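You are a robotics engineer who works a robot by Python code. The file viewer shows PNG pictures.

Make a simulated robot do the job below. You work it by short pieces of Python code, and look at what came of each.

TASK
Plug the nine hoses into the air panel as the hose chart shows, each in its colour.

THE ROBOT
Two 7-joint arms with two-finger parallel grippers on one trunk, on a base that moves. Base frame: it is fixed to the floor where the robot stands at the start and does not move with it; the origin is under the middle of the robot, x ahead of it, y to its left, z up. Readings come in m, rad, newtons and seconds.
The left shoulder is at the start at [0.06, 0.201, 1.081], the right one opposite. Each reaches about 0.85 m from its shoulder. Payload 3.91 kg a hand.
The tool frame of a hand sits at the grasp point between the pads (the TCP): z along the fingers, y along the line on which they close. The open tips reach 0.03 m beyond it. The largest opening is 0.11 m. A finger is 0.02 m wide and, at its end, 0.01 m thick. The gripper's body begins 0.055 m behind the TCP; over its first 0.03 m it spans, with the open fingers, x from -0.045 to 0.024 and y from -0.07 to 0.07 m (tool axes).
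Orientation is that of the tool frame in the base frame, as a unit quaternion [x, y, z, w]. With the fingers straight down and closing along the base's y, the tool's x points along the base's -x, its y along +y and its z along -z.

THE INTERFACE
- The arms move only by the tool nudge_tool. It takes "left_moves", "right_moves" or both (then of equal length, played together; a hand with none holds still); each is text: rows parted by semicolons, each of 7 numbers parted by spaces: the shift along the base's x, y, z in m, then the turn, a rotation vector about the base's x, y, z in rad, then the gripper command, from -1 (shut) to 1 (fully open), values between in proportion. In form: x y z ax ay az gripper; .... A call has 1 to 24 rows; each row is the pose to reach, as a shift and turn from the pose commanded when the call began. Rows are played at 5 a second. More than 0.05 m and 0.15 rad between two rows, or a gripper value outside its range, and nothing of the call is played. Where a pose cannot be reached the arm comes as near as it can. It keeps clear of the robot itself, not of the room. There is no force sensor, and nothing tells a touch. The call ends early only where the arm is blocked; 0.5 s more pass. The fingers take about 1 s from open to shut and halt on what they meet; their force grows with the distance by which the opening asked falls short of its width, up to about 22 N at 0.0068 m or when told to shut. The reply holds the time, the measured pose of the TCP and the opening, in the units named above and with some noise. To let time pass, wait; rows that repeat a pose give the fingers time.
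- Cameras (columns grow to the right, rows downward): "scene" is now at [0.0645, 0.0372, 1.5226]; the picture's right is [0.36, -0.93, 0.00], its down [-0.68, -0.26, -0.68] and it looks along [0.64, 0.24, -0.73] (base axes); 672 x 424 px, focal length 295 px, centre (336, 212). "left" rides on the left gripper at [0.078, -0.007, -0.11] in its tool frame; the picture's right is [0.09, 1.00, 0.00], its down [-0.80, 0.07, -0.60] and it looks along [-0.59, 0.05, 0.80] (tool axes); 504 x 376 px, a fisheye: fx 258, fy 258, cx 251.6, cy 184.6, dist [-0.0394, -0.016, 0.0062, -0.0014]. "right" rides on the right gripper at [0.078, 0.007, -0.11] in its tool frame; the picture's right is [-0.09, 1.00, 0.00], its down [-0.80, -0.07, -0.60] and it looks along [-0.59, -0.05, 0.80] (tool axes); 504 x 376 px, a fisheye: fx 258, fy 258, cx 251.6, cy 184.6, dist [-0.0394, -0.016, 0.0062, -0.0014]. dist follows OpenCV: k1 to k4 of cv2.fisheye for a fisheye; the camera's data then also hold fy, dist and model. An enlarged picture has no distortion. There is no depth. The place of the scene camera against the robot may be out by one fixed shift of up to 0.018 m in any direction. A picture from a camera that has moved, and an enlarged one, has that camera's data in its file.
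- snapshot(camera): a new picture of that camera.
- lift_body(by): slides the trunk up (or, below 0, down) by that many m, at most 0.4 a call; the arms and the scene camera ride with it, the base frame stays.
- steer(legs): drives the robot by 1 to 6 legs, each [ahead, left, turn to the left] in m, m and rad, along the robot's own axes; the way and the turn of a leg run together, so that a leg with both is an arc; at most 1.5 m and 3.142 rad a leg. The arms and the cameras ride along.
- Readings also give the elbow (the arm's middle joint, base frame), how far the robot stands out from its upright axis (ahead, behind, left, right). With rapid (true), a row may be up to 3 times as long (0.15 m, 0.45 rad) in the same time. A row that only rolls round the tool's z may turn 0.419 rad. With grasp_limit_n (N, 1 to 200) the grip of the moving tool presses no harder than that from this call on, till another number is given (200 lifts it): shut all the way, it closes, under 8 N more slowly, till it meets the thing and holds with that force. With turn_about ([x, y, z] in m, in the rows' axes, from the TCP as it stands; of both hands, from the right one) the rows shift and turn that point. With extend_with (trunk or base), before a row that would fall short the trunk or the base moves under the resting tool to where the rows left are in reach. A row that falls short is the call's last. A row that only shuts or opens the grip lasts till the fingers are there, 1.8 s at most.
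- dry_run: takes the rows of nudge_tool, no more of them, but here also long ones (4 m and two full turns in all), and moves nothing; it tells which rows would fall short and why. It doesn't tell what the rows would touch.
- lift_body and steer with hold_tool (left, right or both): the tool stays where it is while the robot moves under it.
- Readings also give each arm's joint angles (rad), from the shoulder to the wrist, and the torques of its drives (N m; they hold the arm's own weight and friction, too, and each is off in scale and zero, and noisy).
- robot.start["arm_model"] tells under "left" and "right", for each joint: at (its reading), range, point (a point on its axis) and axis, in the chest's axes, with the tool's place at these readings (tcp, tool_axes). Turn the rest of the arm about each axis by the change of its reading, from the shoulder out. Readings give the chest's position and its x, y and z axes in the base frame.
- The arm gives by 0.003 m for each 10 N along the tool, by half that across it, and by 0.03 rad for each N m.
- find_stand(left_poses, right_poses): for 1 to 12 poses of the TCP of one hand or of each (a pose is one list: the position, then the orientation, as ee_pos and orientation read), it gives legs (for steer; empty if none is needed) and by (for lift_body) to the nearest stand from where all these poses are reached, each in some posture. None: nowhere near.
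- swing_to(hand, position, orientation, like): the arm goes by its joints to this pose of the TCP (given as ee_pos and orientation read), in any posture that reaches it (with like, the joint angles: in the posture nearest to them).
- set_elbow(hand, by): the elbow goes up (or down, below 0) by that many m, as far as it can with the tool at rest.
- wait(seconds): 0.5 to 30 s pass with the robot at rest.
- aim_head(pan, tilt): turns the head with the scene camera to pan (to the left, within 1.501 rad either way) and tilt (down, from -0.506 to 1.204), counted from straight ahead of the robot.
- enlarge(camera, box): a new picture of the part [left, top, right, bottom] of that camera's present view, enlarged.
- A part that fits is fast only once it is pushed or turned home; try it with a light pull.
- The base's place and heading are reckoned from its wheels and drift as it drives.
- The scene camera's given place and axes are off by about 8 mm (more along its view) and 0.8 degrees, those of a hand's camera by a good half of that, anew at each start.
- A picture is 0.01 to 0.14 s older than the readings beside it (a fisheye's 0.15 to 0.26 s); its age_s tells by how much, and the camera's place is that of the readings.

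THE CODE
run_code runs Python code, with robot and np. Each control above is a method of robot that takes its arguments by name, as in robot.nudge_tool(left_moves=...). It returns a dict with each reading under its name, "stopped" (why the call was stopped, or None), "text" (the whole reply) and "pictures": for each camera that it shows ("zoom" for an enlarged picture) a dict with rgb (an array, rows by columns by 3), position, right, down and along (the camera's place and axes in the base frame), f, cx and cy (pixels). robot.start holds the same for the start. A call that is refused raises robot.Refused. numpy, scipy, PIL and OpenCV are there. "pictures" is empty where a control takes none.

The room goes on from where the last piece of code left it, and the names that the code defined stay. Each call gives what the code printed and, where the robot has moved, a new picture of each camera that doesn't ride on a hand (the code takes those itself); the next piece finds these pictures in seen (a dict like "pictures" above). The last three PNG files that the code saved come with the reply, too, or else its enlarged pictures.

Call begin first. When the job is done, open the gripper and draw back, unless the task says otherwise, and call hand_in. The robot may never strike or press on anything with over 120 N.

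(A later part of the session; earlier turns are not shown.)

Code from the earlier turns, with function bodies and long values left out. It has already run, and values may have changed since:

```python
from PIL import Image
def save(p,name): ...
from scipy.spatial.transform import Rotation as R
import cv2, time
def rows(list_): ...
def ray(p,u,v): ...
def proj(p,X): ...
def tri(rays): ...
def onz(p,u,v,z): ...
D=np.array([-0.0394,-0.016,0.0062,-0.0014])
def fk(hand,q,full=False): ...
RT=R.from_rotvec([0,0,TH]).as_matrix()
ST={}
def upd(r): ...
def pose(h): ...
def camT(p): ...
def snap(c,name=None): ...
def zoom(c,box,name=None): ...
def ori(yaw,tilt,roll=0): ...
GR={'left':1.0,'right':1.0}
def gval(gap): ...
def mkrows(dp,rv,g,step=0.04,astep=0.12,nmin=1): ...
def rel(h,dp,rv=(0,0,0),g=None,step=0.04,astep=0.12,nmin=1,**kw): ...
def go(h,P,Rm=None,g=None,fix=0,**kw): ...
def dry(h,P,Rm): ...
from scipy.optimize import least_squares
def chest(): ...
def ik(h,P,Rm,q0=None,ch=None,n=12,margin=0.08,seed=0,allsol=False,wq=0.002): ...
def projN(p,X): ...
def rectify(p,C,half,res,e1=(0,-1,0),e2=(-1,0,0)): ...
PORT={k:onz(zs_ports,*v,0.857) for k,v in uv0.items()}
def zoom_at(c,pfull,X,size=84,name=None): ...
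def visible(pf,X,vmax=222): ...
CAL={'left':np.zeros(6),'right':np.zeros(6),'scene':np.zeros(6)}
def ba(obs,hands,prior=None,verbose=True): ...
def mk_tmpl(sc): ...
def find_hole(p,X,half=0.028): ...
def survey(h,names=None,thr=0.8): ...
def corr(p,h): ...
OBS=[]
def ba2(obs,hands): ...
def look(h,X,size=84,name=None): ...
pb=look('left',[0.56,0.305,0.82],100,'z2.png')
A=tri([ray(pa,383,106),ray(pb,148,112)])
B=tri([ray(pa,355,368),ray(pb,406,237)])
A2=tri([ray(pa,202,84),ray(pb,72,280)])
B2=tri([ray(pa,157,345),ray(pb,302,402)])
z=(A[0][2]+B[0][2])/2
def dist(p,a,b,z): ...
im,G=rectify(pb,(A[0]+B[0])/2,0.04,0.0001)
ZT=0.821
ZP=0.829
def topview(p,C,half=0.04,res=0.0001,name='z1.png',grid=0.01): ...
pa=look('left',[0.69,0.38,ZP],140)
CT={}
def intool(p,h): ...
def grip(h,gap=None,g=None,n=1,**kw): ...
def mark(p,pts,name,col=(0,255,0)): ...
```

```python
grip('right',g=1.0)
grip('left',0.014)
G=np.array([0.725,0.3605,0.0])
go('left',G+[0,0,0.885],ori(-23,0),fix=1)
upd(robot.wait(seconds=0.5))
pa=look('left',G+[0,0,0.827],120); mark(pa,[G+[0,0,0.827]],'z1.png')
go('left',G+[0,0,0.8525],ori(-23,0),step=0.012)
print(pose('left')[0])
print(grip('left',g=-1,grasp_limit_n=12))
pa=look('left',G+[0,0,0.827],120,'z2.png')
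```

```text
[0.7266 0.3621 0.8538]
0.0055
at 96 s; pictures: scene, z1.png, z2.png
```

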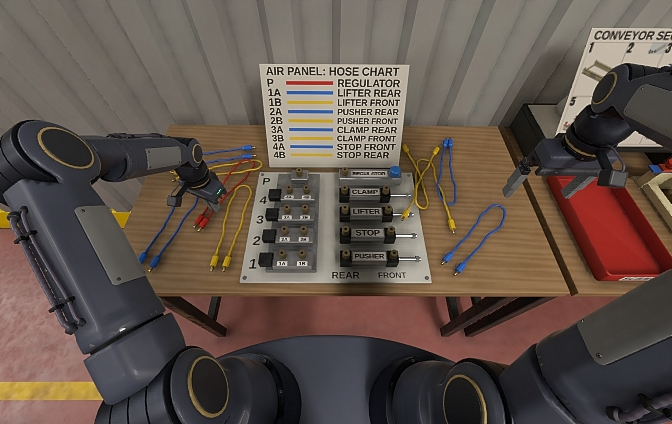

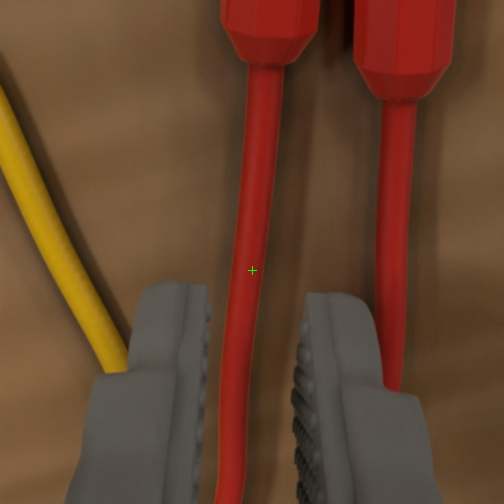

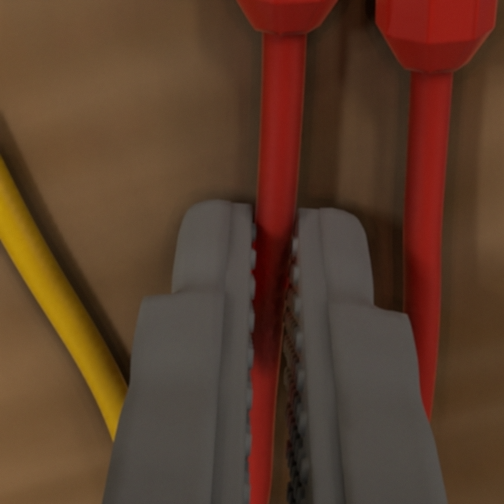

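```python
rel('left',[0,0,0.012],step=0.006)
pa=look('left',pose('left')[0]+[-0.04,0.01,-0.03],160,'z1.png')
go('left',[0.645,0.378,0.865],ori(-8,0),step=0.015)
rel('left',[0,0,-0.011],step=0.006)
grip('left',0.02,grasp_limit_n=200)
rel('left',[0,0,0.05],step=0.02)
go('left',[0.66,0.39,0.92],ori(-5,-25)); upd(robot.wait(seconds=0.5))
pf=corr(snap('left','left.png'),'left')
pa=look('left',[0.63,0.39,ZP],160)
topview(pa,[0.63,0.39,ZP],0.07,0.0002,name='z2.png');
```

```text
at 102 s; pictures: scene, z1.png, left.png, z2.png
```

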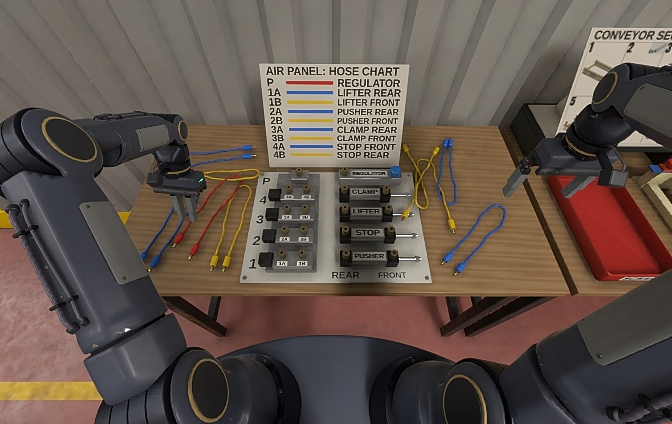

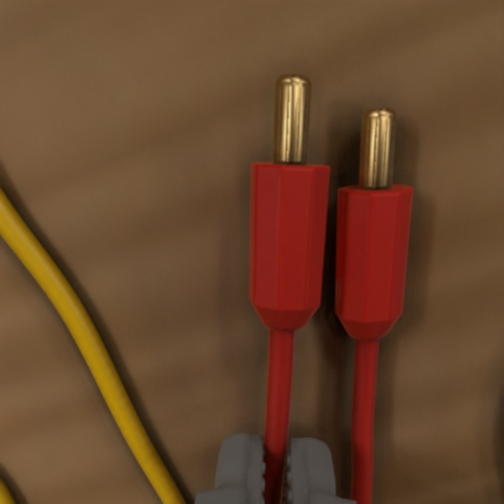

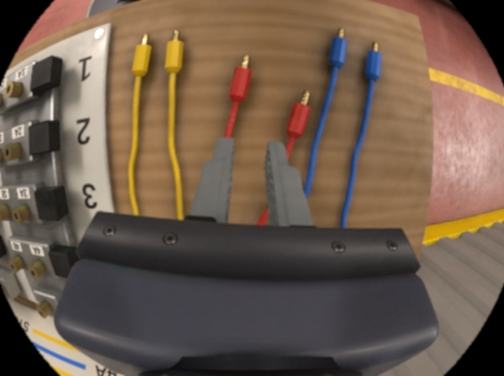

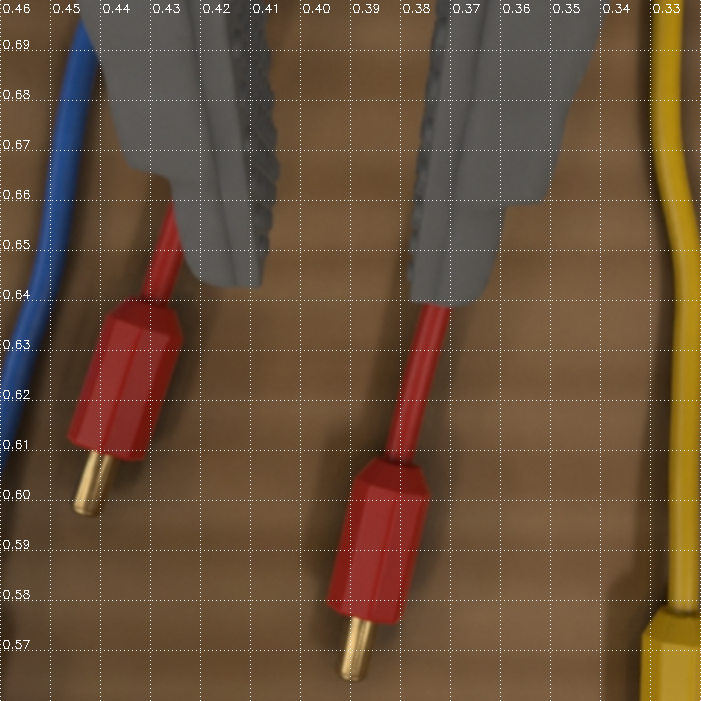

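```python
from scipy.ndimage import map_coordinates, gaussian_filter, gaussian_filter1d
def colourness(rgb,col):
    f=gaussian_filter(rgb.astype(np.float32),(0.8,0.8,0)); r,g,b=f[...,0],f[...,1],f[...,2]; s=r+g+b+12
    if col=='red': return np.clip(((r-g)/s-0.15)/0.25,0,1)
    if col=='blue': return np.clip(((b-r)/s-0.0)/0.28,0,1)
    if col=='yellow': return np.clip(((g-b)/s-0.16)/0.15,0,1)
RS=0.0077; RP=0.0034; S1=0.0137; S2=0.0398; S3=0.0446
def outline(p,tip,d):
    # returns list of (3D point, outward 3D offset direction, kind)
    c=p['position']-tip; cp=c-d*(c@d); D=np.linalg.norm(cp); e1=cp/D; e2=np.cross(d,e1); out=[]
    def side(s,r,kind,sl=0):
        for sg in(-1,1):
            n=e1*(r/D)+sg*e2*np.sqrt(1-(r/D)**2); out.append((tip-d*s+n*r,n-d*sl,kind))
    for s in np.linspace(0.002,0.011,8): side(s,RP,'pin')
    for s in np.linspace(S1+0.0015,S2-0.0015,14): side(s,RS,'side')
    for t in(0.3,0.5,0.7): side(S2+t*(S3-S2),RS-t*0.003,'cone',0.6)
    def arc(s,r,angs,kind,sgn):
        # the arc which bounds the part toward sgn*d
        front=((p['position']-(tip-d*s))@d)*sgn>0
        for a in np.radians(angs):
            n=(-1 if front else 1)*e1*np.cos(a)+e2*np.sin(a); out.append((tip-d*s+n*r,d*sgn,kind))
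    arc(S1,RS,[-68,-58,-48,-38,38,48,58,68],'sh',1)
    arc(0,0.0025,[-45,-25,0,25,45],'tip',1)
    return out
def fit_plug(views,tip,d,col,mode='table',kinds=('pin','side','cone','sh','tip'),rngs=(0.004,0.002,0.001,0.0006),prior=None,name=None):
    tip=np.array(tip,float); d=np.array(d,float); d/=np.linalg.norm(d); tip0=tip.copy(); d0=d.copy()
    maps=[(colourness(p['rgb'],col),gaussian_filter(p['rgb'].astype(np.float32),(1,1,0))) for p in views]
    for it,rng in enumerate(rngs):
        M=[]
        for vi,p in enumerate(views):
            cm,fm=maps[vi]; H,W=cm.shape
            for j,(X,n,kind) in enumerate(outline(p,tip,d)):
                if kind not in kinds or (it==0 and len(rngs)>2 and kind in('pin','tip')): continue
                a=proj(p,X); b=proj(p,X+n*0.001); nn=b-a; nn/=np.linalg.norm(nn)
                if kind in('pin','side'):
                    t=proj(p,X+d*0.001)-a; t/=np.linalg.norm(t); nn=nn-t*(nn@t); nn/=np.linalg.norm(nn)
                ppm=p['f']/((X-p['position'])@p['along'])
                L=max(4,rng*ppm); ts=np.arange(-L,L+0.01,0.5); q=a[None]+ts[:,None]*nn[None]
                if q.min()<1 or q[:,0].max()>W-2 or q[:,1].max()>H-2: continue
                if kind in('pin','tip'):
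                    pr=np.stack([map_coordinates(fm[...,c],[q[:,1],q[:,0]],order=1) for c in range(3)],1)
                    pr=np.log(pr+15); g=np.linalg.norm(np.gradient(pr,axis=0),axis=1)*np.exp(-0.5*(ts/L*1.3)**2); ok=g.max()>0.02
                else:
                    pr=map_coordinates(cm,[q[:,1],q[:,0]],order=1); g=-gaussian_filter1d(pr,2,order=1)*np.exp(-0.5*(ts/L)**2); ok=g.max()>0.02
                k=int(np.argmax(g))
                if ok and 0<k<len(ts)-1: M.append((vi,j,q[k],nn,ppm,kind))
        e1=np.cross(d,[0,0,1.]) if abs(d[2])<0.9 else np.cross(d,[1.,0,0]); e1/=np.linalg.norm(e1); e2=np.cross(e1,d)
        def unpack(x):
            if mode=='table': t=tip+[x[0],x[1],0]; dd=d+e1*x[2]
            else: t=tip+x[:3]; dd=d+e1*x[3]+e2*x[4]
            return t,dd/np.linalg.norm(dd)
        def res(x):
            t,dd=unpack(x); O=[projN(p,np.array([o[0] for o in outline(p,t,dd)])) for p in views]
            r=[(O[vi][j]-q)@nn/ppm/(0.0003 if kind in('pin','tip','cone') else 0.0002) for vi,j,q,nn,ppm,kind in M]
            if mode!='table':
                ps_,pa_=prior or (0.003,0.1)
                r+=list((t-0.03*dd-tip0+0.03*d0)/ps_)+list((dd-d0)/pa_)
            return np.array(r)
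        s=least_squares(res,np.zeros(3 if mode=='table' else 5),loss='cauchy',x_scale=[1e-3,1e-3,.03] if mode=='table' else [1e-3]*3+[.03]*2)
        tip,d=unpack(s.x)
    rr=res(s.x)[:len(M)]
    if name:
        ims=[]
        for vi,p in enumerate(views):
            im=np.ascontiguousarray(p['rgb']).astype(np.uint8).copy()
            for X,n,kind in outline(p,tip,d):
                u,v=proj(p,X); cv2.circle(im,(int(round(u)),int(round(v))),1,(0,255,0),-1)
            for m in M:
                if m[0]==vi: im[int(round(m[2][1])),int(round(m[2][0]))]=(255,0,255)
            ims.append(im)
        Hh=max(i.shape[0] for i in ims)
        Image.fromarray(np.hstack([np.pad(i,((0,Hh-i.shape[0]),(0,0),(0,0))) for i in ims])).save(name)
    return tip,d,(len(M),int((np.abs(rr)<1.5).sum()))
def dirv(yaw): return np.array([-np.cos(np.radians(yaw)),-np.sin(np.radians(yaw)),0])
def yawof(d): return float(np.degrees(np.arctan2(-d[1],-d[0])))
pa=look('left',[0.585,0.385,ZP],84)
tip,d,q=fit_plug([pa],[0.564,0.39,ZP],dirv(-12),'red',name='z1.png'); print(tip,yawof(d),q)
```

```text
[0.5647 0.3903 0.829 ] -12.75982401928656 (63, 63)
at 102 s; pictures: z1.png
```

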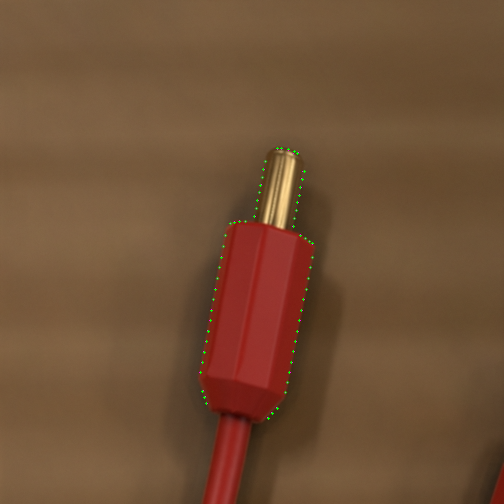

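```python
def apose(h,n=3):
    Ps=[];Qs=[]
    for i in range(n):
        upd(robot.wait(seconds=0.5)); P,T=pose(h); Ps.append(P);Qs.append(T)
    P=np.mean(Ps,0); T=R.from_matrix(Qs).mean().as_matrix()
    ST[h+'_ee_pos']=RT@P; ST[h+'_orientation']=R.from_matrix(RT@T).as_quat()
    return P,T
def withpose(p,h,PT=None):
    P,T=PT or pose(h); q=dict(p); q['position']=P+T@CT[h][0]; q['right'],q['down'],q['along']=(T@CT[h][1]).T; return q
FISH={'f':258.,'cx':251.6,'cy':184.6,'dist':D,'model':'fisheye','rgb':np.zeros((376,504,3))}
def hlook(h,X,size=84,name=None):
    return withpose(zoom_at(h,withpose(FISH,h),np.array(X),size,name),h)
TILT=48
def grasp_pose(tip,d,tilt=TILT,s=0.031,clear=0.0012,zt=None):
    Rm=ori(yawof(d),-tilt); C1=np.array(tip)-d*s; C1[2]=(ZT if zt is None else zt)+clear
    return C1-Rm@np.array([-0.01,0,0.03]),Rm
P,Rm=grasp_pose(tip,d)
print(dry('left',P+[0,0,0.03],Rm))
grip('left',0.028)
go('left',P+[0,0,0.03],Rm); apose('left')
pa=hlook('left',tip-0.022*d,84)
tip,d,q=fit_plug([pa],tip,d,'red',name='z1.png'); print(tip,yawof(d),q, ST['left_joint angles'])
```

```text
every row is in reach
[0.5644 0.3918 0.829 ] -12.936739519422757 (61, 61) [0.297, 1.119, -0.045, 1.145, -0.6, 1.625, -0.188]
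at 106 s; pictures: scene, z1.png
```

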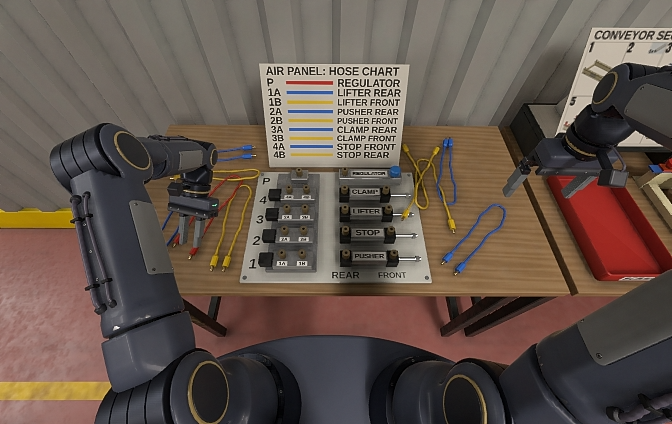

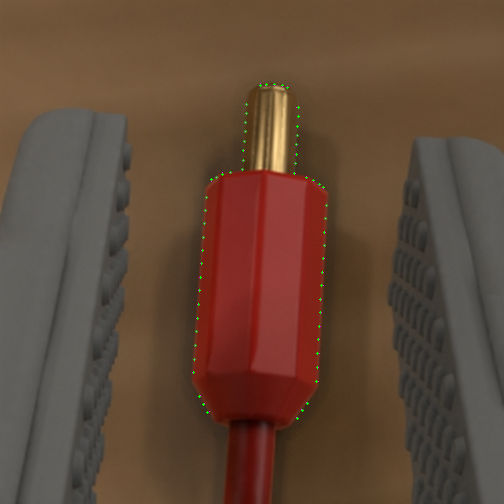

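```python
P,Rm=grasp_pose(tip,d)
go('left',P+[0,0,0.004],Rm,step=0.01); print(apose('left')[0]-P)
go('left',P,Rm,step=0.01); print(apose('left')[0]-P)
print(grip('left',g=-1)); Pt,Tt=apose('left',4); print(Pt-P,ST['left_finger_gap'])
pa=hlook('left',tip-0.022*d,84)
tip1,d1,q=fit_plug([pa],tip,d,'red',name='z1.png'); print(tip1,yawof(d1),q)
HOLD={}
HOLD['left']=(Tt.T@(tip1-Pt),Tt.T@d1); print(HOLD)
rel('left',[0,0,0.04],step=0.01); Pt,Tt=apose('left',1)
def inhand(h):
    P,T=pose(h); return P+T@HOLD[h][0],T@HOLD[h][1]
t_,d_=inhand('left'); pb=hlook('left',t_-0.022*d_,84)
tip2,d2,q=fit_plug([pb],t_,d_,'red',mode='free',rngs=(0.001,0.0006),name='z2.png'); print(Tt.T@(tip2-Pt),Tt.T@d2,q)
```

```text
[-0.0018  0.0005  0.0041]
[ 0.0015 -0.0005  0.0001]
0.0142
[ 0.0002 -0.0002 -0.0005] 0.0142
[0.564  0.3922 0.829 ] -14.232641719173948 (52, 48)
{'left': (array([ 0.0165, -0.    ,  0.0488]), array([0.6665, 0.0154, 0.7453]))}
[ 0.0143 -0.0002  0.0545] [ 0.7029 -0.0126  0.7112] (63, 50)
at 115 s; pictures: scene, z1.png, z2.png
```

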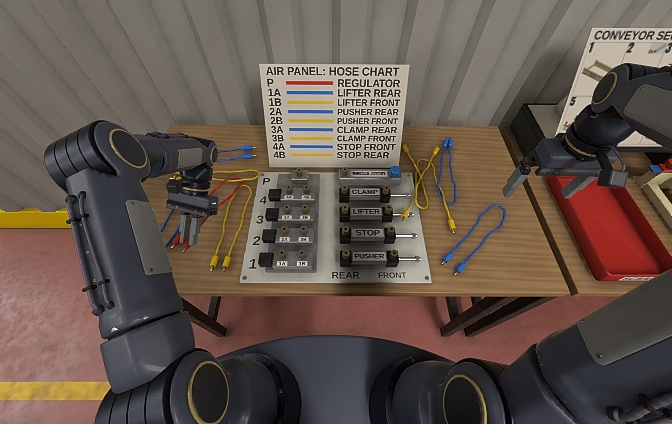

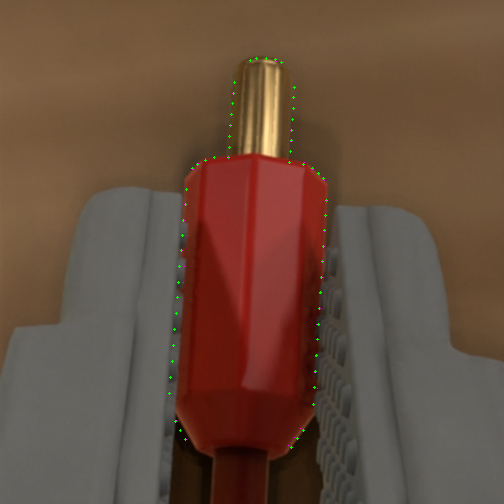

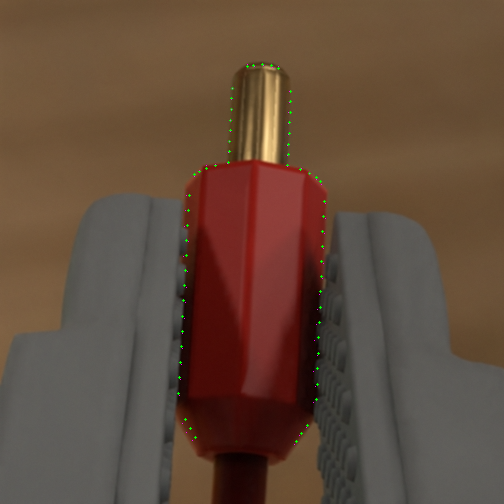

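```python
HBOX={'left':None,'right':None}
def handbox(h):
    pf=dict(FISH); pf=intool(pf,h); u,v=proj(pf,np.array([0.004,0,0.035])); return [round(u-42),round(v-42),round(u+42),round(v+42)]
def ins_pose(h,X,yaw=0,dz=0.0):
    # tool pose that puts the held plug upright with its tip at X+dz
    t,dd=HOLD[h]; Rn=ori(yaw,np.degrees(np.arctan2(dd[0],dd[2])))
    a=Rn@dd; ax=np.cross(a,[0,0,-1.]); Rm=R.from_rotvec(ax).as_matrix()@Rn
    return np.array(X)+[0,0,dz]-Rm@t,Rm
HOLD['left']=(HOLD['left'][0],np.array([HOLD['left'][1][0],0.003,HOLD['left'][1][2]]))
ref_left=zoom('left',handbox('left'))
rel('left',[0.02,-0.02,0.08],step=0.025)
P,Rm=ins_pose('left',[0.72,0.27,0.95],0)
print(dry('left',P,Rm))
go('left',P,Rm,step=0.025,astep=0.09); print(ST['left_joint angles'],ST['left_elbow'])
p2=zoom('left',handbox('left'))
Image.fromarray(np.hstack([ref_left['rgb'],p2['rgb']])).save('z1.png')
zoom('scene',[140,110,380,262],'z2.png');
```

```text
every row is in reach
[-0.443, 0.572, -0.764, 2.086, -0.798, -0.264, 0.644] [0.3153, 0.3433, 1.4188]
at 120 s; pictures: scene, z1.png, z2.png
```

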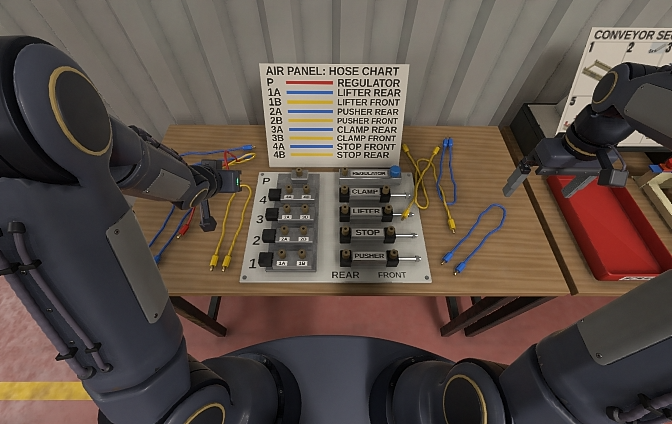

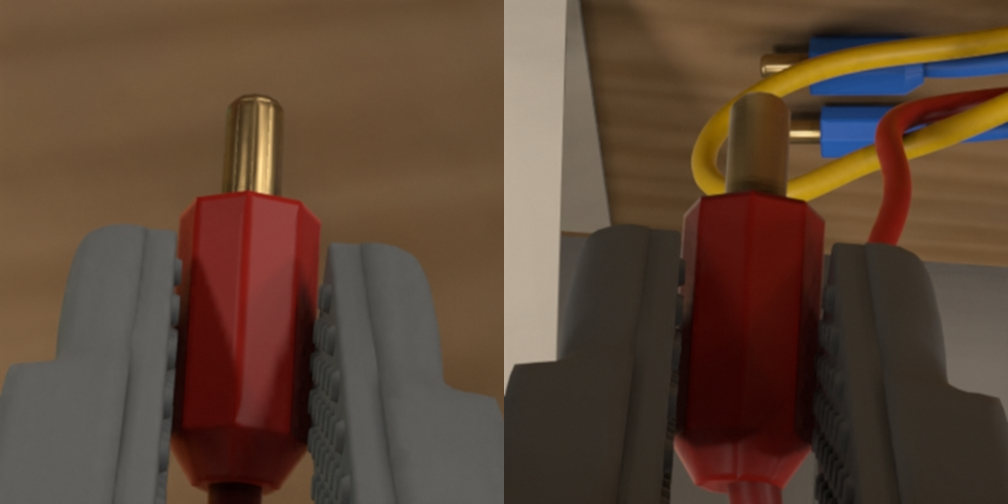

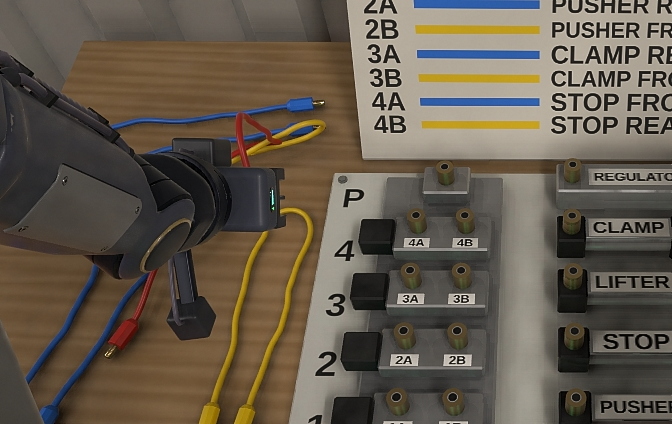

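```python
def obs_pose(h,X,yaw,dist=0.25,elev=20,tilt=35):
    Rm=ori(yaw,tilt); f=np.array([np.cos(np.radians(yaw)),np.sin(np.radians(yaw)),0])
    cam=np.array(X)-f*dist*np.cos(np.radians(elev))+[0,0,dist*np.sin(np.radians(elev))]
    return cam-Rm@CT[h][0],Rm
t_,d_=inhand('left')
P,Rm=obs_pose('right',t_+[0,0,0.02],80,0.30,15,40); print(P)
go('right',[0.68,-0.2,1.08],ori(40,10))
print(dry('right',P,Rm))
go('right',P,Rm); print(ST['right_joint angles'],ST['right_elbow'])
apose('right');apose('left')
t_,d_=inhand('left')
pf=snap('right','right.png')
po=hlook('right',t_-0.022*d_,84)
pb=hlook('left',t_-0.022*d_,84)
mark(po,[t_,t_-S1*d_,t_-S3*d_],'z1.png')
```

```text
[0.6983 0.1116 1.0176]
every row is in reach
[-0.131, 0.913, 0.429, 1.543, -0.134, 0.497, -0.941] [0.558, -0.0645, 1.3333]
at 127 s; pictures: scene, right.png, z1.png
```

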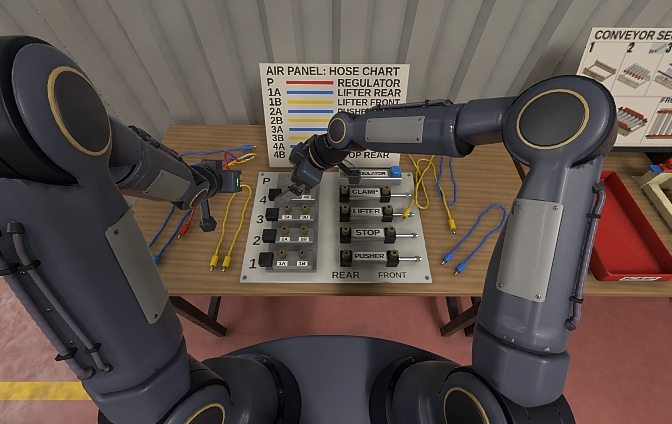

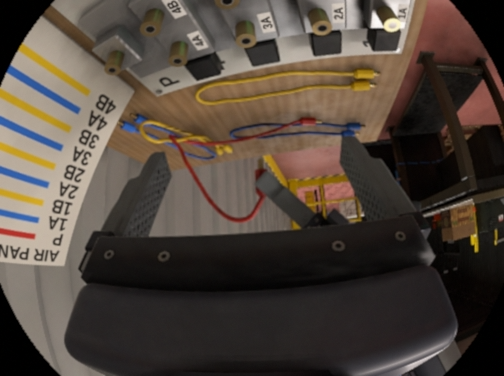

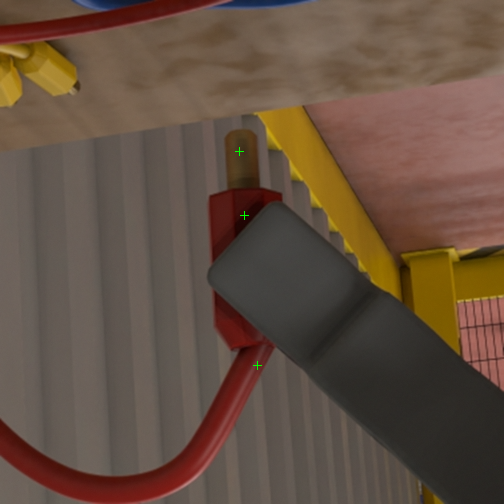

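```python
def pnp(h,names=None,thr=0.8,verbose=True,prior=(0.002,0.006)):
    pf=withpose(FISH,h); M=[]
    for k in (names or PORT):
        if not visible(pf,PORT[k]) : continue
        pz=hlook(h,PORT[k]); Y,sc,im,ij=find_hole(pz,PORT[k],0.02)
        if verbose: print(k,round(sc,2),((Y-PORT[k])*1000).round(1),end='; ')
        if sc>thr: dd=Y-pz['position']; M.append((k,dd/np.linalg.norm(dd)))
    if not M: return None
    X=np.array([PORT[k] for k,_ in M]); Dd=np.array([d for _,d in M]); o=pf['position']
    def res(x):
        d=R.from_rotvec(x[3:]).apply(Dd); v=X-o-x[:3]; e=v-d*(v*d).sum(1)[:,None]
        return np.r_[e.ravel()/0.00012,x[:3]/prior[0],x[3:]/prior[1]]
    s=least_squares(res,np.zeros(6),loss='soft_l1',x_scale=0.001)
    sd=np.sqrt(np.diag(np.linalg.inv(s.jac.T@s.jac)))
    if verbose: print('\n',h,len(M),'dev',(s.x*1000).round(1),'sd',(sd*1000).round(1),'rms',np.sqrt((res(s.x)[:-6]**2).mean())*0.12)
    return s.x
xr=pnp('right',thr=0.7)
P,T=pose('left'); g=0.007
mark(po,[P+T@np.array([x,-0.017,0.03]) for x in(-0.01,0.01)]+[P+T@np.array([x,-0.007,0.03]) for x in(-0.01,0.01)],'z1.png')
zoom('right',[110,100,250,240],'z2.png');
```

```text
P 0.93 [-2.5 -0.1  0. ]; 4A 0.94 [-1.9 -0.5  0. ]; 4B 0.97 [-1.8  0.   0. ]; 3A 0.79 [-1.3 -0.5  0. ]; 2A 0.7 [-1.  -0.5  0. ]; 1A 0.62 [-0.5 -0.2  0. ]; 
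 right 5 dev [ 0.2 -0.6  1.   0.6 -2.5 -3. ] sd [0.6 0.7 0.6 3.6 1.9 1.7] rms 0.022726086997428546
at 127 s; pictures: z1.png, z2.png
```

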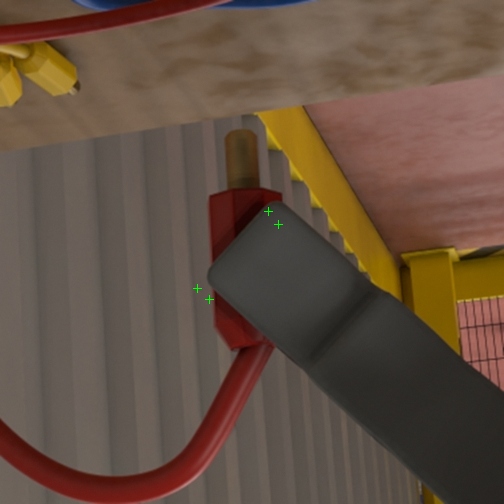

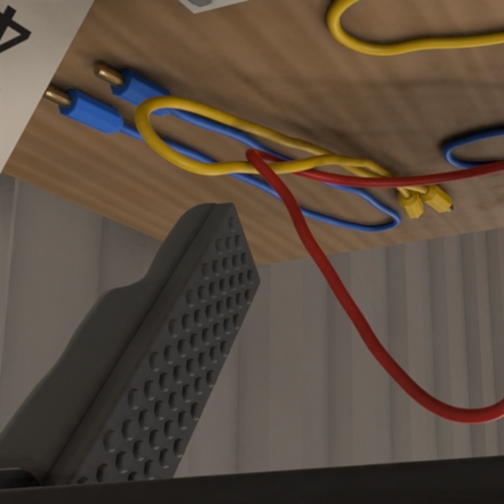

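```python
go('right',[0.62,-0.10,1.10],ori(60,25))
zoom('scene',[150,130,290,218],'z0.png')
rel('left',[0.04,0.06,0.12],step=0.02)
zoom('scene',[130,110,330,236],'z1.png')
def rlook(X,size,name):
    p=hlook('right',X,size); Image.fromarray(p['rgb'][::-1,::-1].copy()).save(name); return p
rlook([0.85,0.4,0.9],150,'z2.png');
```

```text
at 131 s; pictures: scene, z0.png, z1.png, z2.png
```

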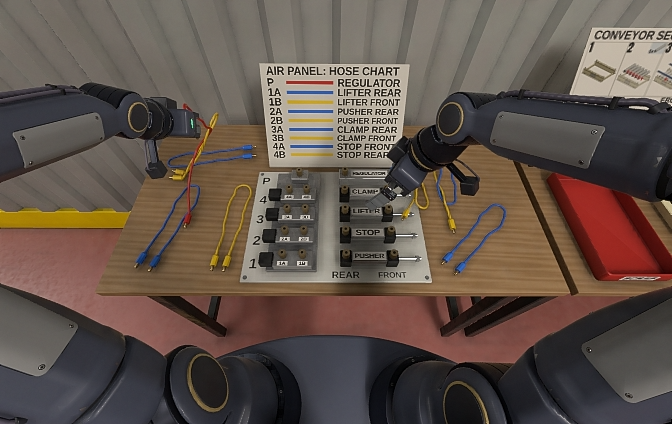

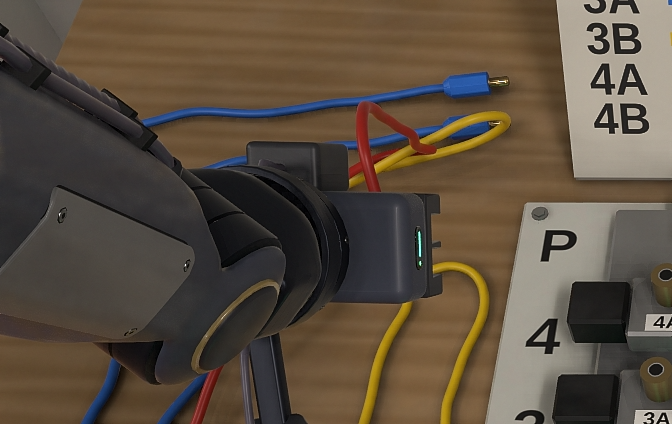

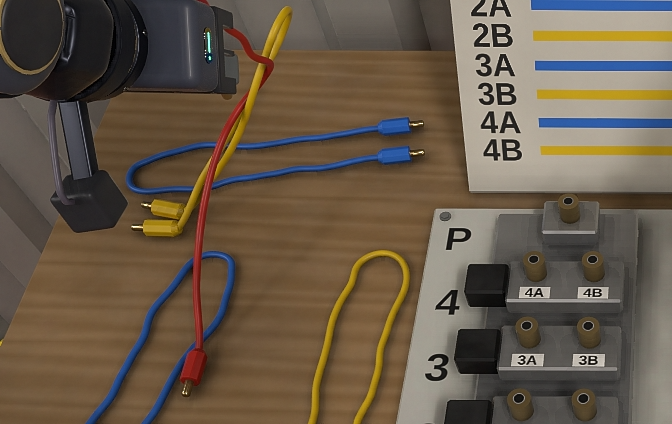

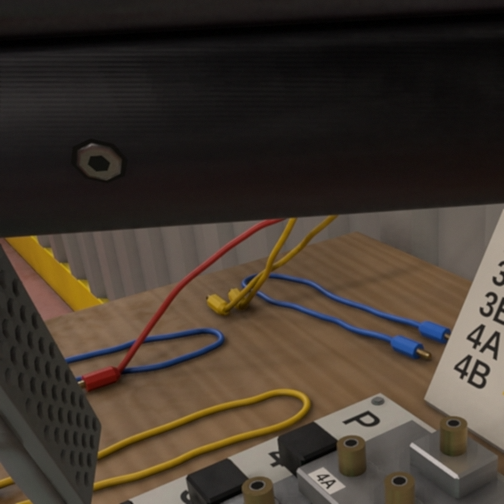

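```python
go('right',[0.66,0.02,1.10],ori(60,55))
pf=snap('right'); Image.fromarray(pf['rgb'][::-1,::-1].copy()).save('right.png')
rlook([0.86,0.37,0.98],170,'z1.png')
zoom('scene',[165,95,277,166],'z2.png');
```

```text
at 133 s; pictures: scene, right.png, z1.png, z2.png
```

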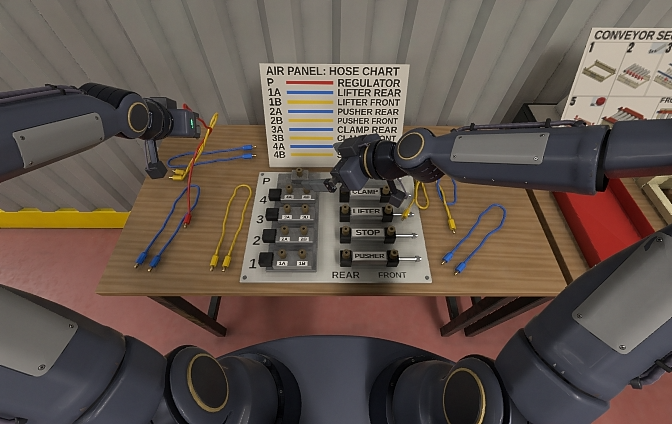

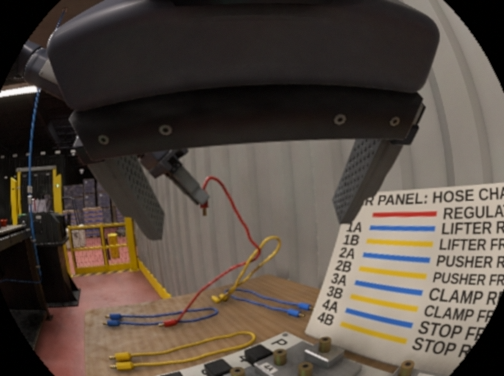

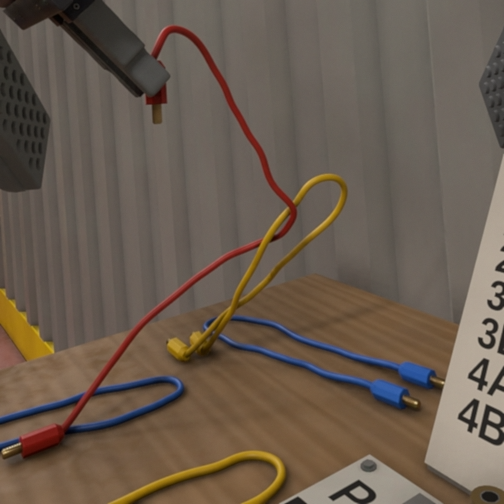

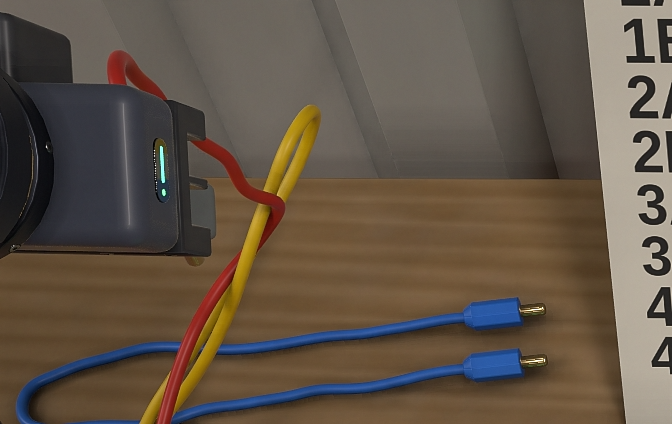

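```python
rel('left',[0.02,0.0,0.10],step=0.015)
rlook([0.82,0.37,1.0],190,'z1.png')
rel('left',[0.0,0.0,0.10],step=0.015)
rlook([0.82,0.37,1.0],190,'z2.png'); print(pose('left')[0])
```

```text
[0.7598 0.3315 1.3191]
at 137 s; pictures: scene, z1.png, z2.png
```

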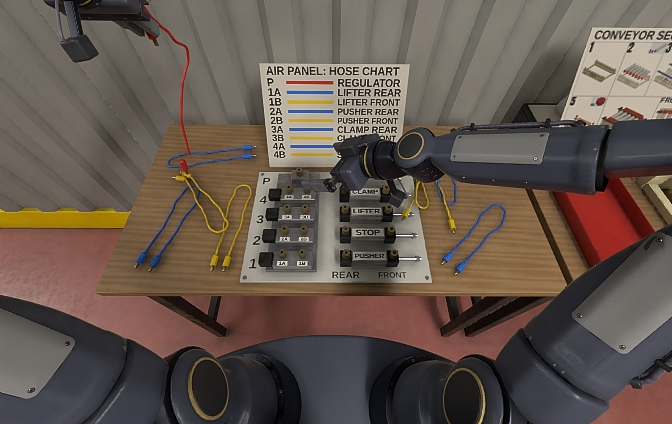

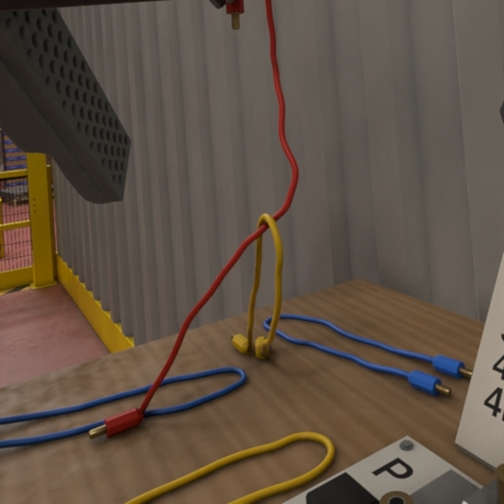

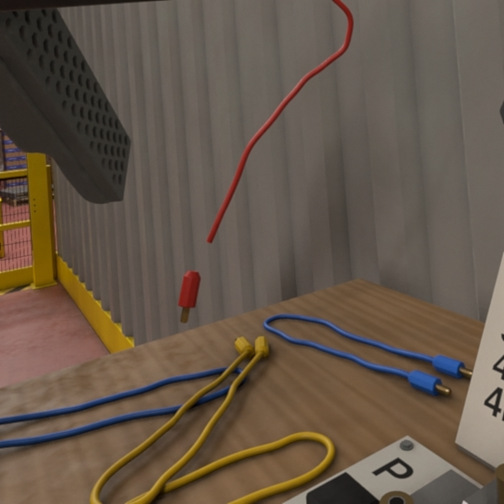

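```python
upd(robot.wait(seconds=2))
rlook([0.78,0.37,1.0],190,'z1.png')
zoom('scene',[110,110,310,280],'z2.png');
```

```text
at 142 s; pictures: scene, z1.png, z2.png
```

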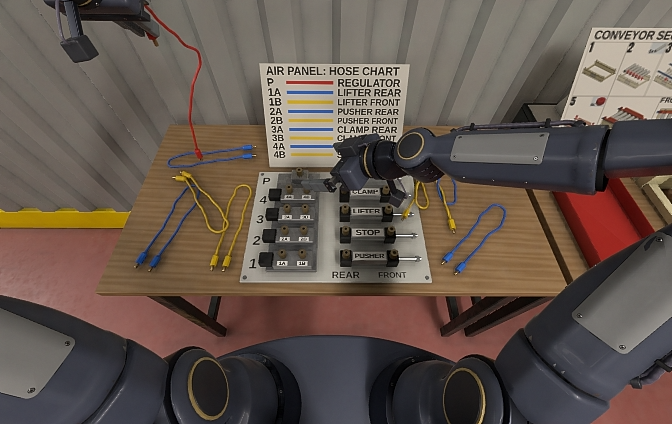

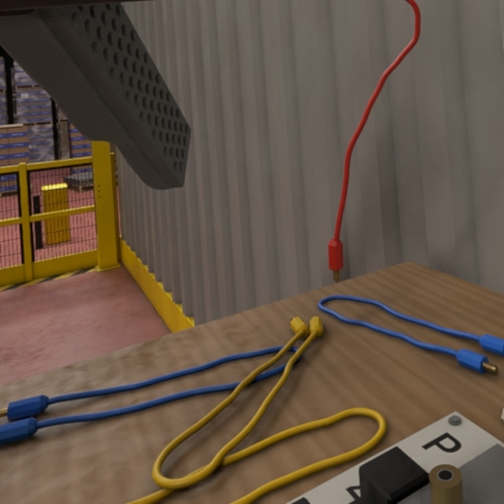

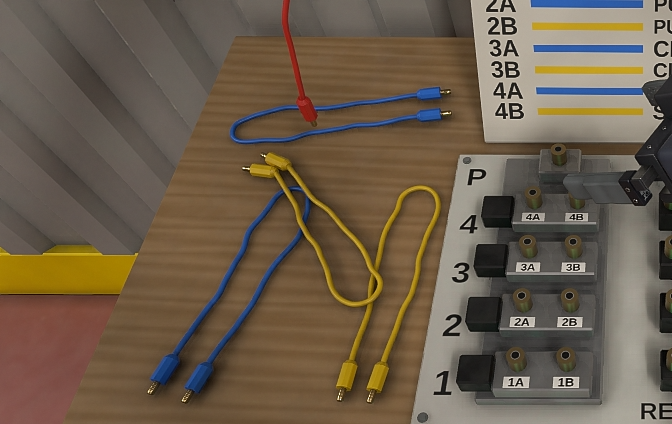

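```python
go('right',[0.58,-0.28,1.10],ori(30,35))
upd(robot.wait(seconds=1))
ps=snap('scene'); so=[]
for k in PORT:
    pz=zoom_at('scene',ps,PORT[k],112); Y,sc,im,ij=find_hole(pz,PORT[k],0.03); print(k,round(sc,2),((Y-PORT[k])*1000).round(1),end='; ')
    if sc>0.6:
        d=Y-pz['position']; Rc=np.array([pz['right'],pz['down'],pz['along']]).T; so.append((k,pz['position'],Rc,Rc.T@d/np.linalg.norm(d)))
def res(x):
    out=[]
    for k,o,Rc,dc in so:
        d=Rc@R.from_rotvec(x[3:]).apply(dc); v=PORT[k]-o-Rc@x[:3]; out+=list((v-d*(v@d))/0.0002)
    return np.r_[out,x[:3]/0.012,x[3:]/0.012]
s=least_squares(res,np.zeros(6),loss='soft_l1',x_scale=0.001); print('\n',s.x,np.sqrt((res(s.x)[:-6]**2).mean())*0.2,np.sqrt(np.diag(np.linalg.inv(s.jac.T@s.jac))))
CAL['scene']=s.x
def blob(p,col,near=None,rad=60):
    m=(colourness(p['rgb'],col)>0.5).astype(np.uint8); dt=cv2.distanceTransform(m,cv2.DIST_L2,5)
    if near is not None:
        yy,xx=np.mgrid[:m.shape[0],:m.shape[1]]; dt=dt*(np.hypot(xx-near[0],yy-near[1])<rad)
    w=(dt>0.72*dt.max()); n,lab=cv2.connectedComponents(w.astype(np.uint8)); j,i=np.unravel_index(np.argmax(dt),dt.shape); yy,xx=np.nonzero(lab==lab[j,i])
    return xx.mean(),yy.mean(),dt.max()
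for i in range(8):
    upd(robot.wait(seconds=0.5)); pz=zoom('scene',[140,120,252,191]); print(ST['time'],np.round(blob(pz,'red'),1))
save(pz,'z1.png')
```

```text
P 0.96 [-16.8  -6.1   0. ]; 4A 0.96 [-16.   -5.3   0. ]; 4B 0.96 [-17.   -5.2   0. ]; 3A 0.94 [-15.7  -4.2   0. ]; 3B 0.96 [-16.7  -4.1   0. ]; 2A 0.95 [-15.4  -3.1   0. ]; 2B 0.95 [-16.3  -3.1   0. ]; 1A 0.95 [-15.1  -2.    0. ]; 1B 0.94 [-16.  -2.   0.]; REG 0.96 [-19.8  -5.8   0. ]; CLR 0.96 [-19.3  -4.8   0. ]; CLF 0.94 [-21.8  -4.2   0. ]; LIR 0.95 [-18.8  -3.8   0. ]; LIF 0.91 [-21.2  -3.2   0. ]; STR 0.94 [-18.5  -2.9   0. ]; STF 0.91 [-20.8  -2.4   0. ]; PUR 0.95 [-18.2  -1.9   0. ]; PUF 0.93 [-20.3  -1.4   0. ]; 
 [-0.003  -0.0118  0.0073  0.0046 -0.0008 -0.0167] 0.05674327375586862 [0.001  0.001  0.0004 0.0012 0.0013 0.0005]
147.2 [378.2 201.6  16.4]
147.8 [378.2 201.6  16.4]
148.3 [378.2 201.6  16.4]
148.8 [378.2 201.6  16.4]
149.3 [378.2 201.6  16.4]
149.8 [378.2 201.6  16.4]
150.3 [378.2 201.6  16.4]
150.8 [378.2 201.6  16.4]
at 151 s; pictures: scene, z1.png
```

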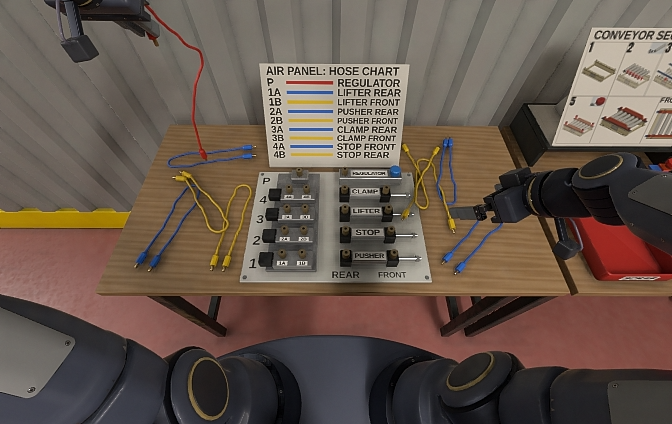

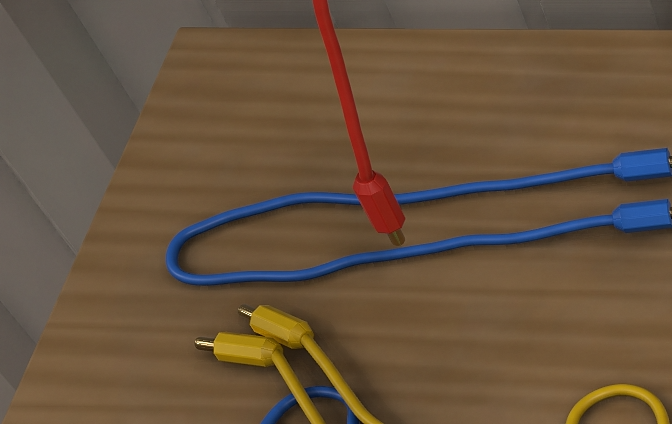

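```python
def slook(X,size=112,name=None):
    ps=corr(snap('scene'),'scene'); return corr(zoom_at('scene',ps,np.array(X),size,name),'scene')
P,T=pose('left')
print(dry('left',[0.66,0.10,1.38],T))
go('left',[0.72,0.30,1.38],T,step=0.02)
go('left',[0.66,0.10,1.38],T,step=0.015)
Pr,Rr=obs_pose('right',[0.72,0.10,1.05],50,0.27,25,38); print(Pr)
go('right',Pr,Rr)
upd(robot.wait(seconds=4))
def rsave(p,name): Image.fromarray(p['rgb'][::-1,::-1].copy()).save(name)
pf=withpose(snap('right'),'right'); rsave(pf,'right.png')
ps=corr(snap('scene'),'scene')
```

```text
every row is in reach
[0.6494 0.0073 1.1285]
at 162 s; pictures: scene, right.png
```

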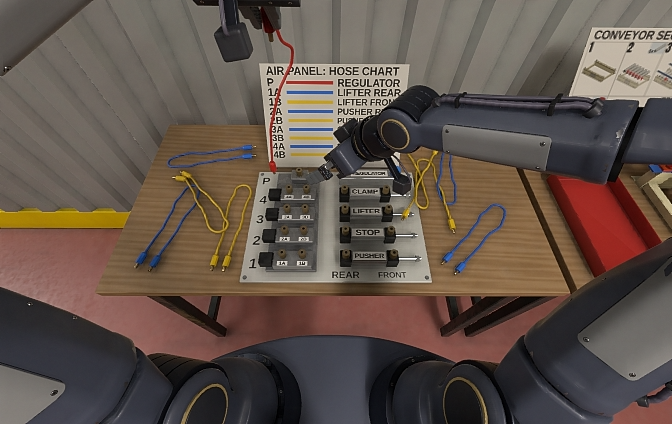

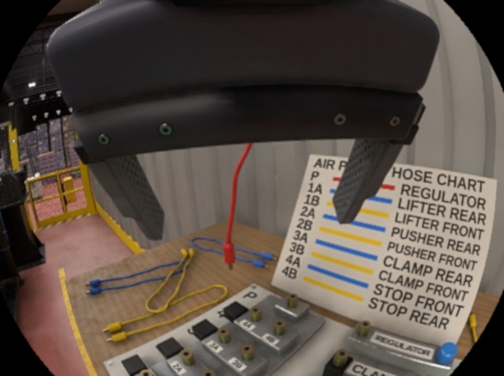

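```python
Xc,e=tri([ray(pf,503-229,375-253),ray(ps,273,166)]); print(Xc,e)
pa=hlook('right',Xc,84); pb=slook(Xc)
tip,d,q=fit_plug([pa,pb],Xc+[0,0,-0.028],[0,0,-1],'red',mode='free',prior=(0.01,0.3),name='z1.png'); print(tip,d,q)
```

```text
[0.7499 0.1672 0.9879] [0.0006275350194508112, 0.0006275350194507956]
[0.7476 0.1676 0.9624] [-0.0197  0.0088 -0.9998] (119, 98)
at 162 s; pictures: z1.png
```

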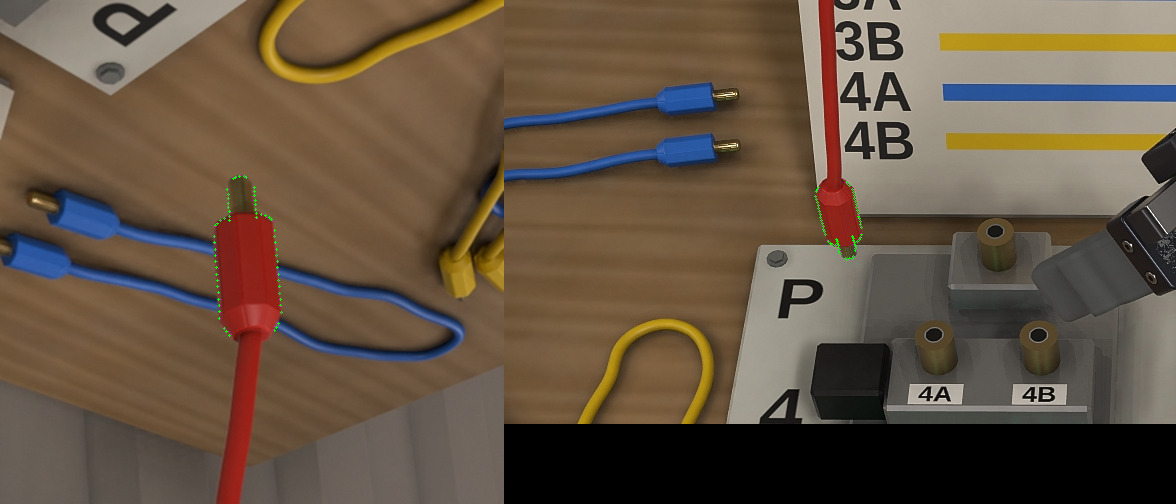

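```python
def hang_pose(tip,yaw,a=38):
    Rm=ori(yaw,a); ar=np.radians(a); tt=np.array([0.006,0,0.03])+0.0195*np.array([np.sin(ar),0,np.cos(ar)])
    return np.array(tip)-Rm@tt,Rm,tt
def fwd(yaw): return np.array([np.cos(np.radians(yaw)),np.sin(np.radians(yaw)),0])
P,Rm,tt=hang_pose(tip,25)
grip('right',0.04)
go('right',P-0.09*fwd(25)+[0,0,0.02],Rm,step=0.025)
go('right',P-0.04*fwd(25),Rm,step=0.02); apose('right')
pa=hlook('right',tip-0.022*d,84); pb=slook(tip-0.022*d)
tip,d,q=fit_plug([pa,pb],tip,d,'red',mode='free',prior=(0.005,0.1),name='z1.png'); print(tip,d,q)
rsave(snap('right'),'right.png')
```

```text
[0.7488 0.1684 0.9611] [-0.0159  0.0078 -0.9998] (68, 64)
at 168 s; pictures: scene, z1.png, right.png
```

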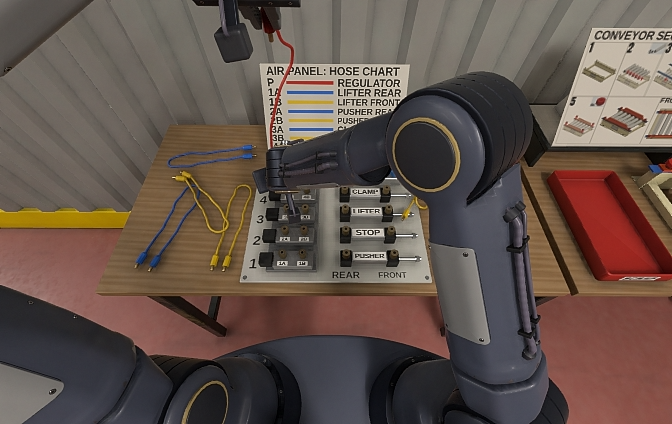

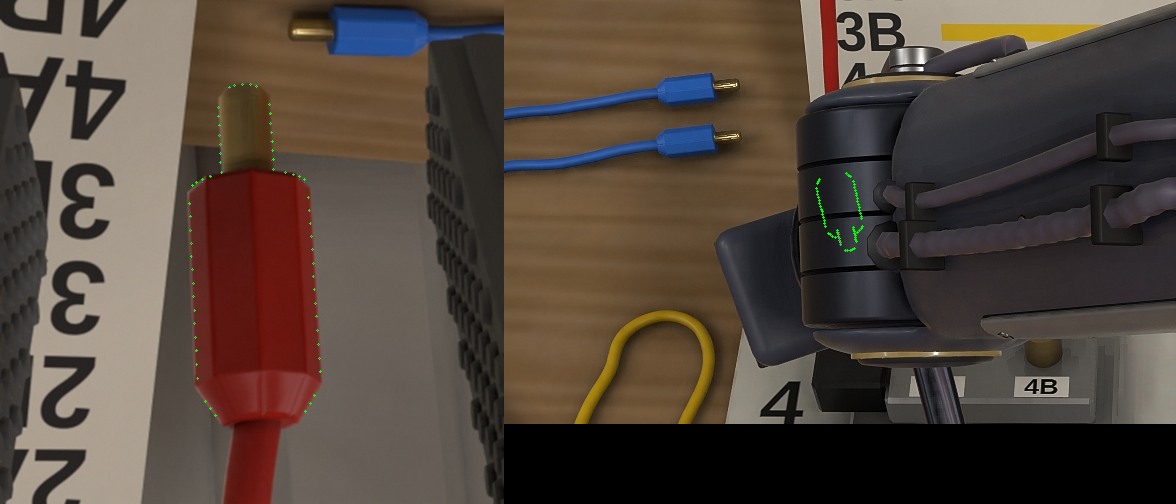

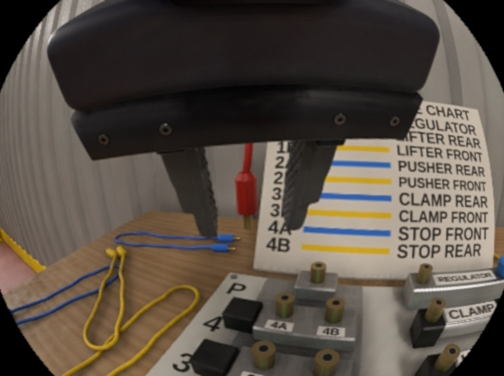

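```python
P,Rm,tt=hang_pose(tip,25)
go('right',P,Rm,step=0.01); Pt,Tt=apose('right')
pa=hlook('right',tip-0.022*d,84)
tip,d,q=fit_plug([pa],tip,d,'red',mode='free',prior=(0.002,0.03),name='z1.png'); print(tip,d,q,Tt.T@(tip-Pt),tt)
e=Tt.T@(tip-Pt)-tt
if np.linalg.norm(e)>0.001 and np.linalg.norm(e)<0.006: rel('right',Tt@e)
print(grip('right',g=-1)); Pt,Tt=apose('right',2)
HOLD['right']=(tt,np.array([np.sin(np.radians(38)),0,np.cos(np.radians(38))]))
t_,d_=inhand('right'); pa=hlook('right',t_-0.022*d_,84)
tip,d,q=fit_plug([pa],t_,d_,'red',mode='free',prior=(0.001,0.02),kinds=('pin','cone','sh','tip'),rngs=(0.002,0.001),name='z2.png'); print(Tt.T@(tip-Pt),Tt.T@d,q)
```

```text
[0.7498 0.1682 0.962 ] [-0.0141  0.0105 -0.9998] (58, 56) [0.0168 0.0008 0.0472] [0.018  0.     0.0454]
0.0147
[ 0.0176 -0.0004  0.0459] [ 0.6216 -0.0004  0.7833] (33, 27)
at 173 s; pictures: scene, z1.png, z2.png
```

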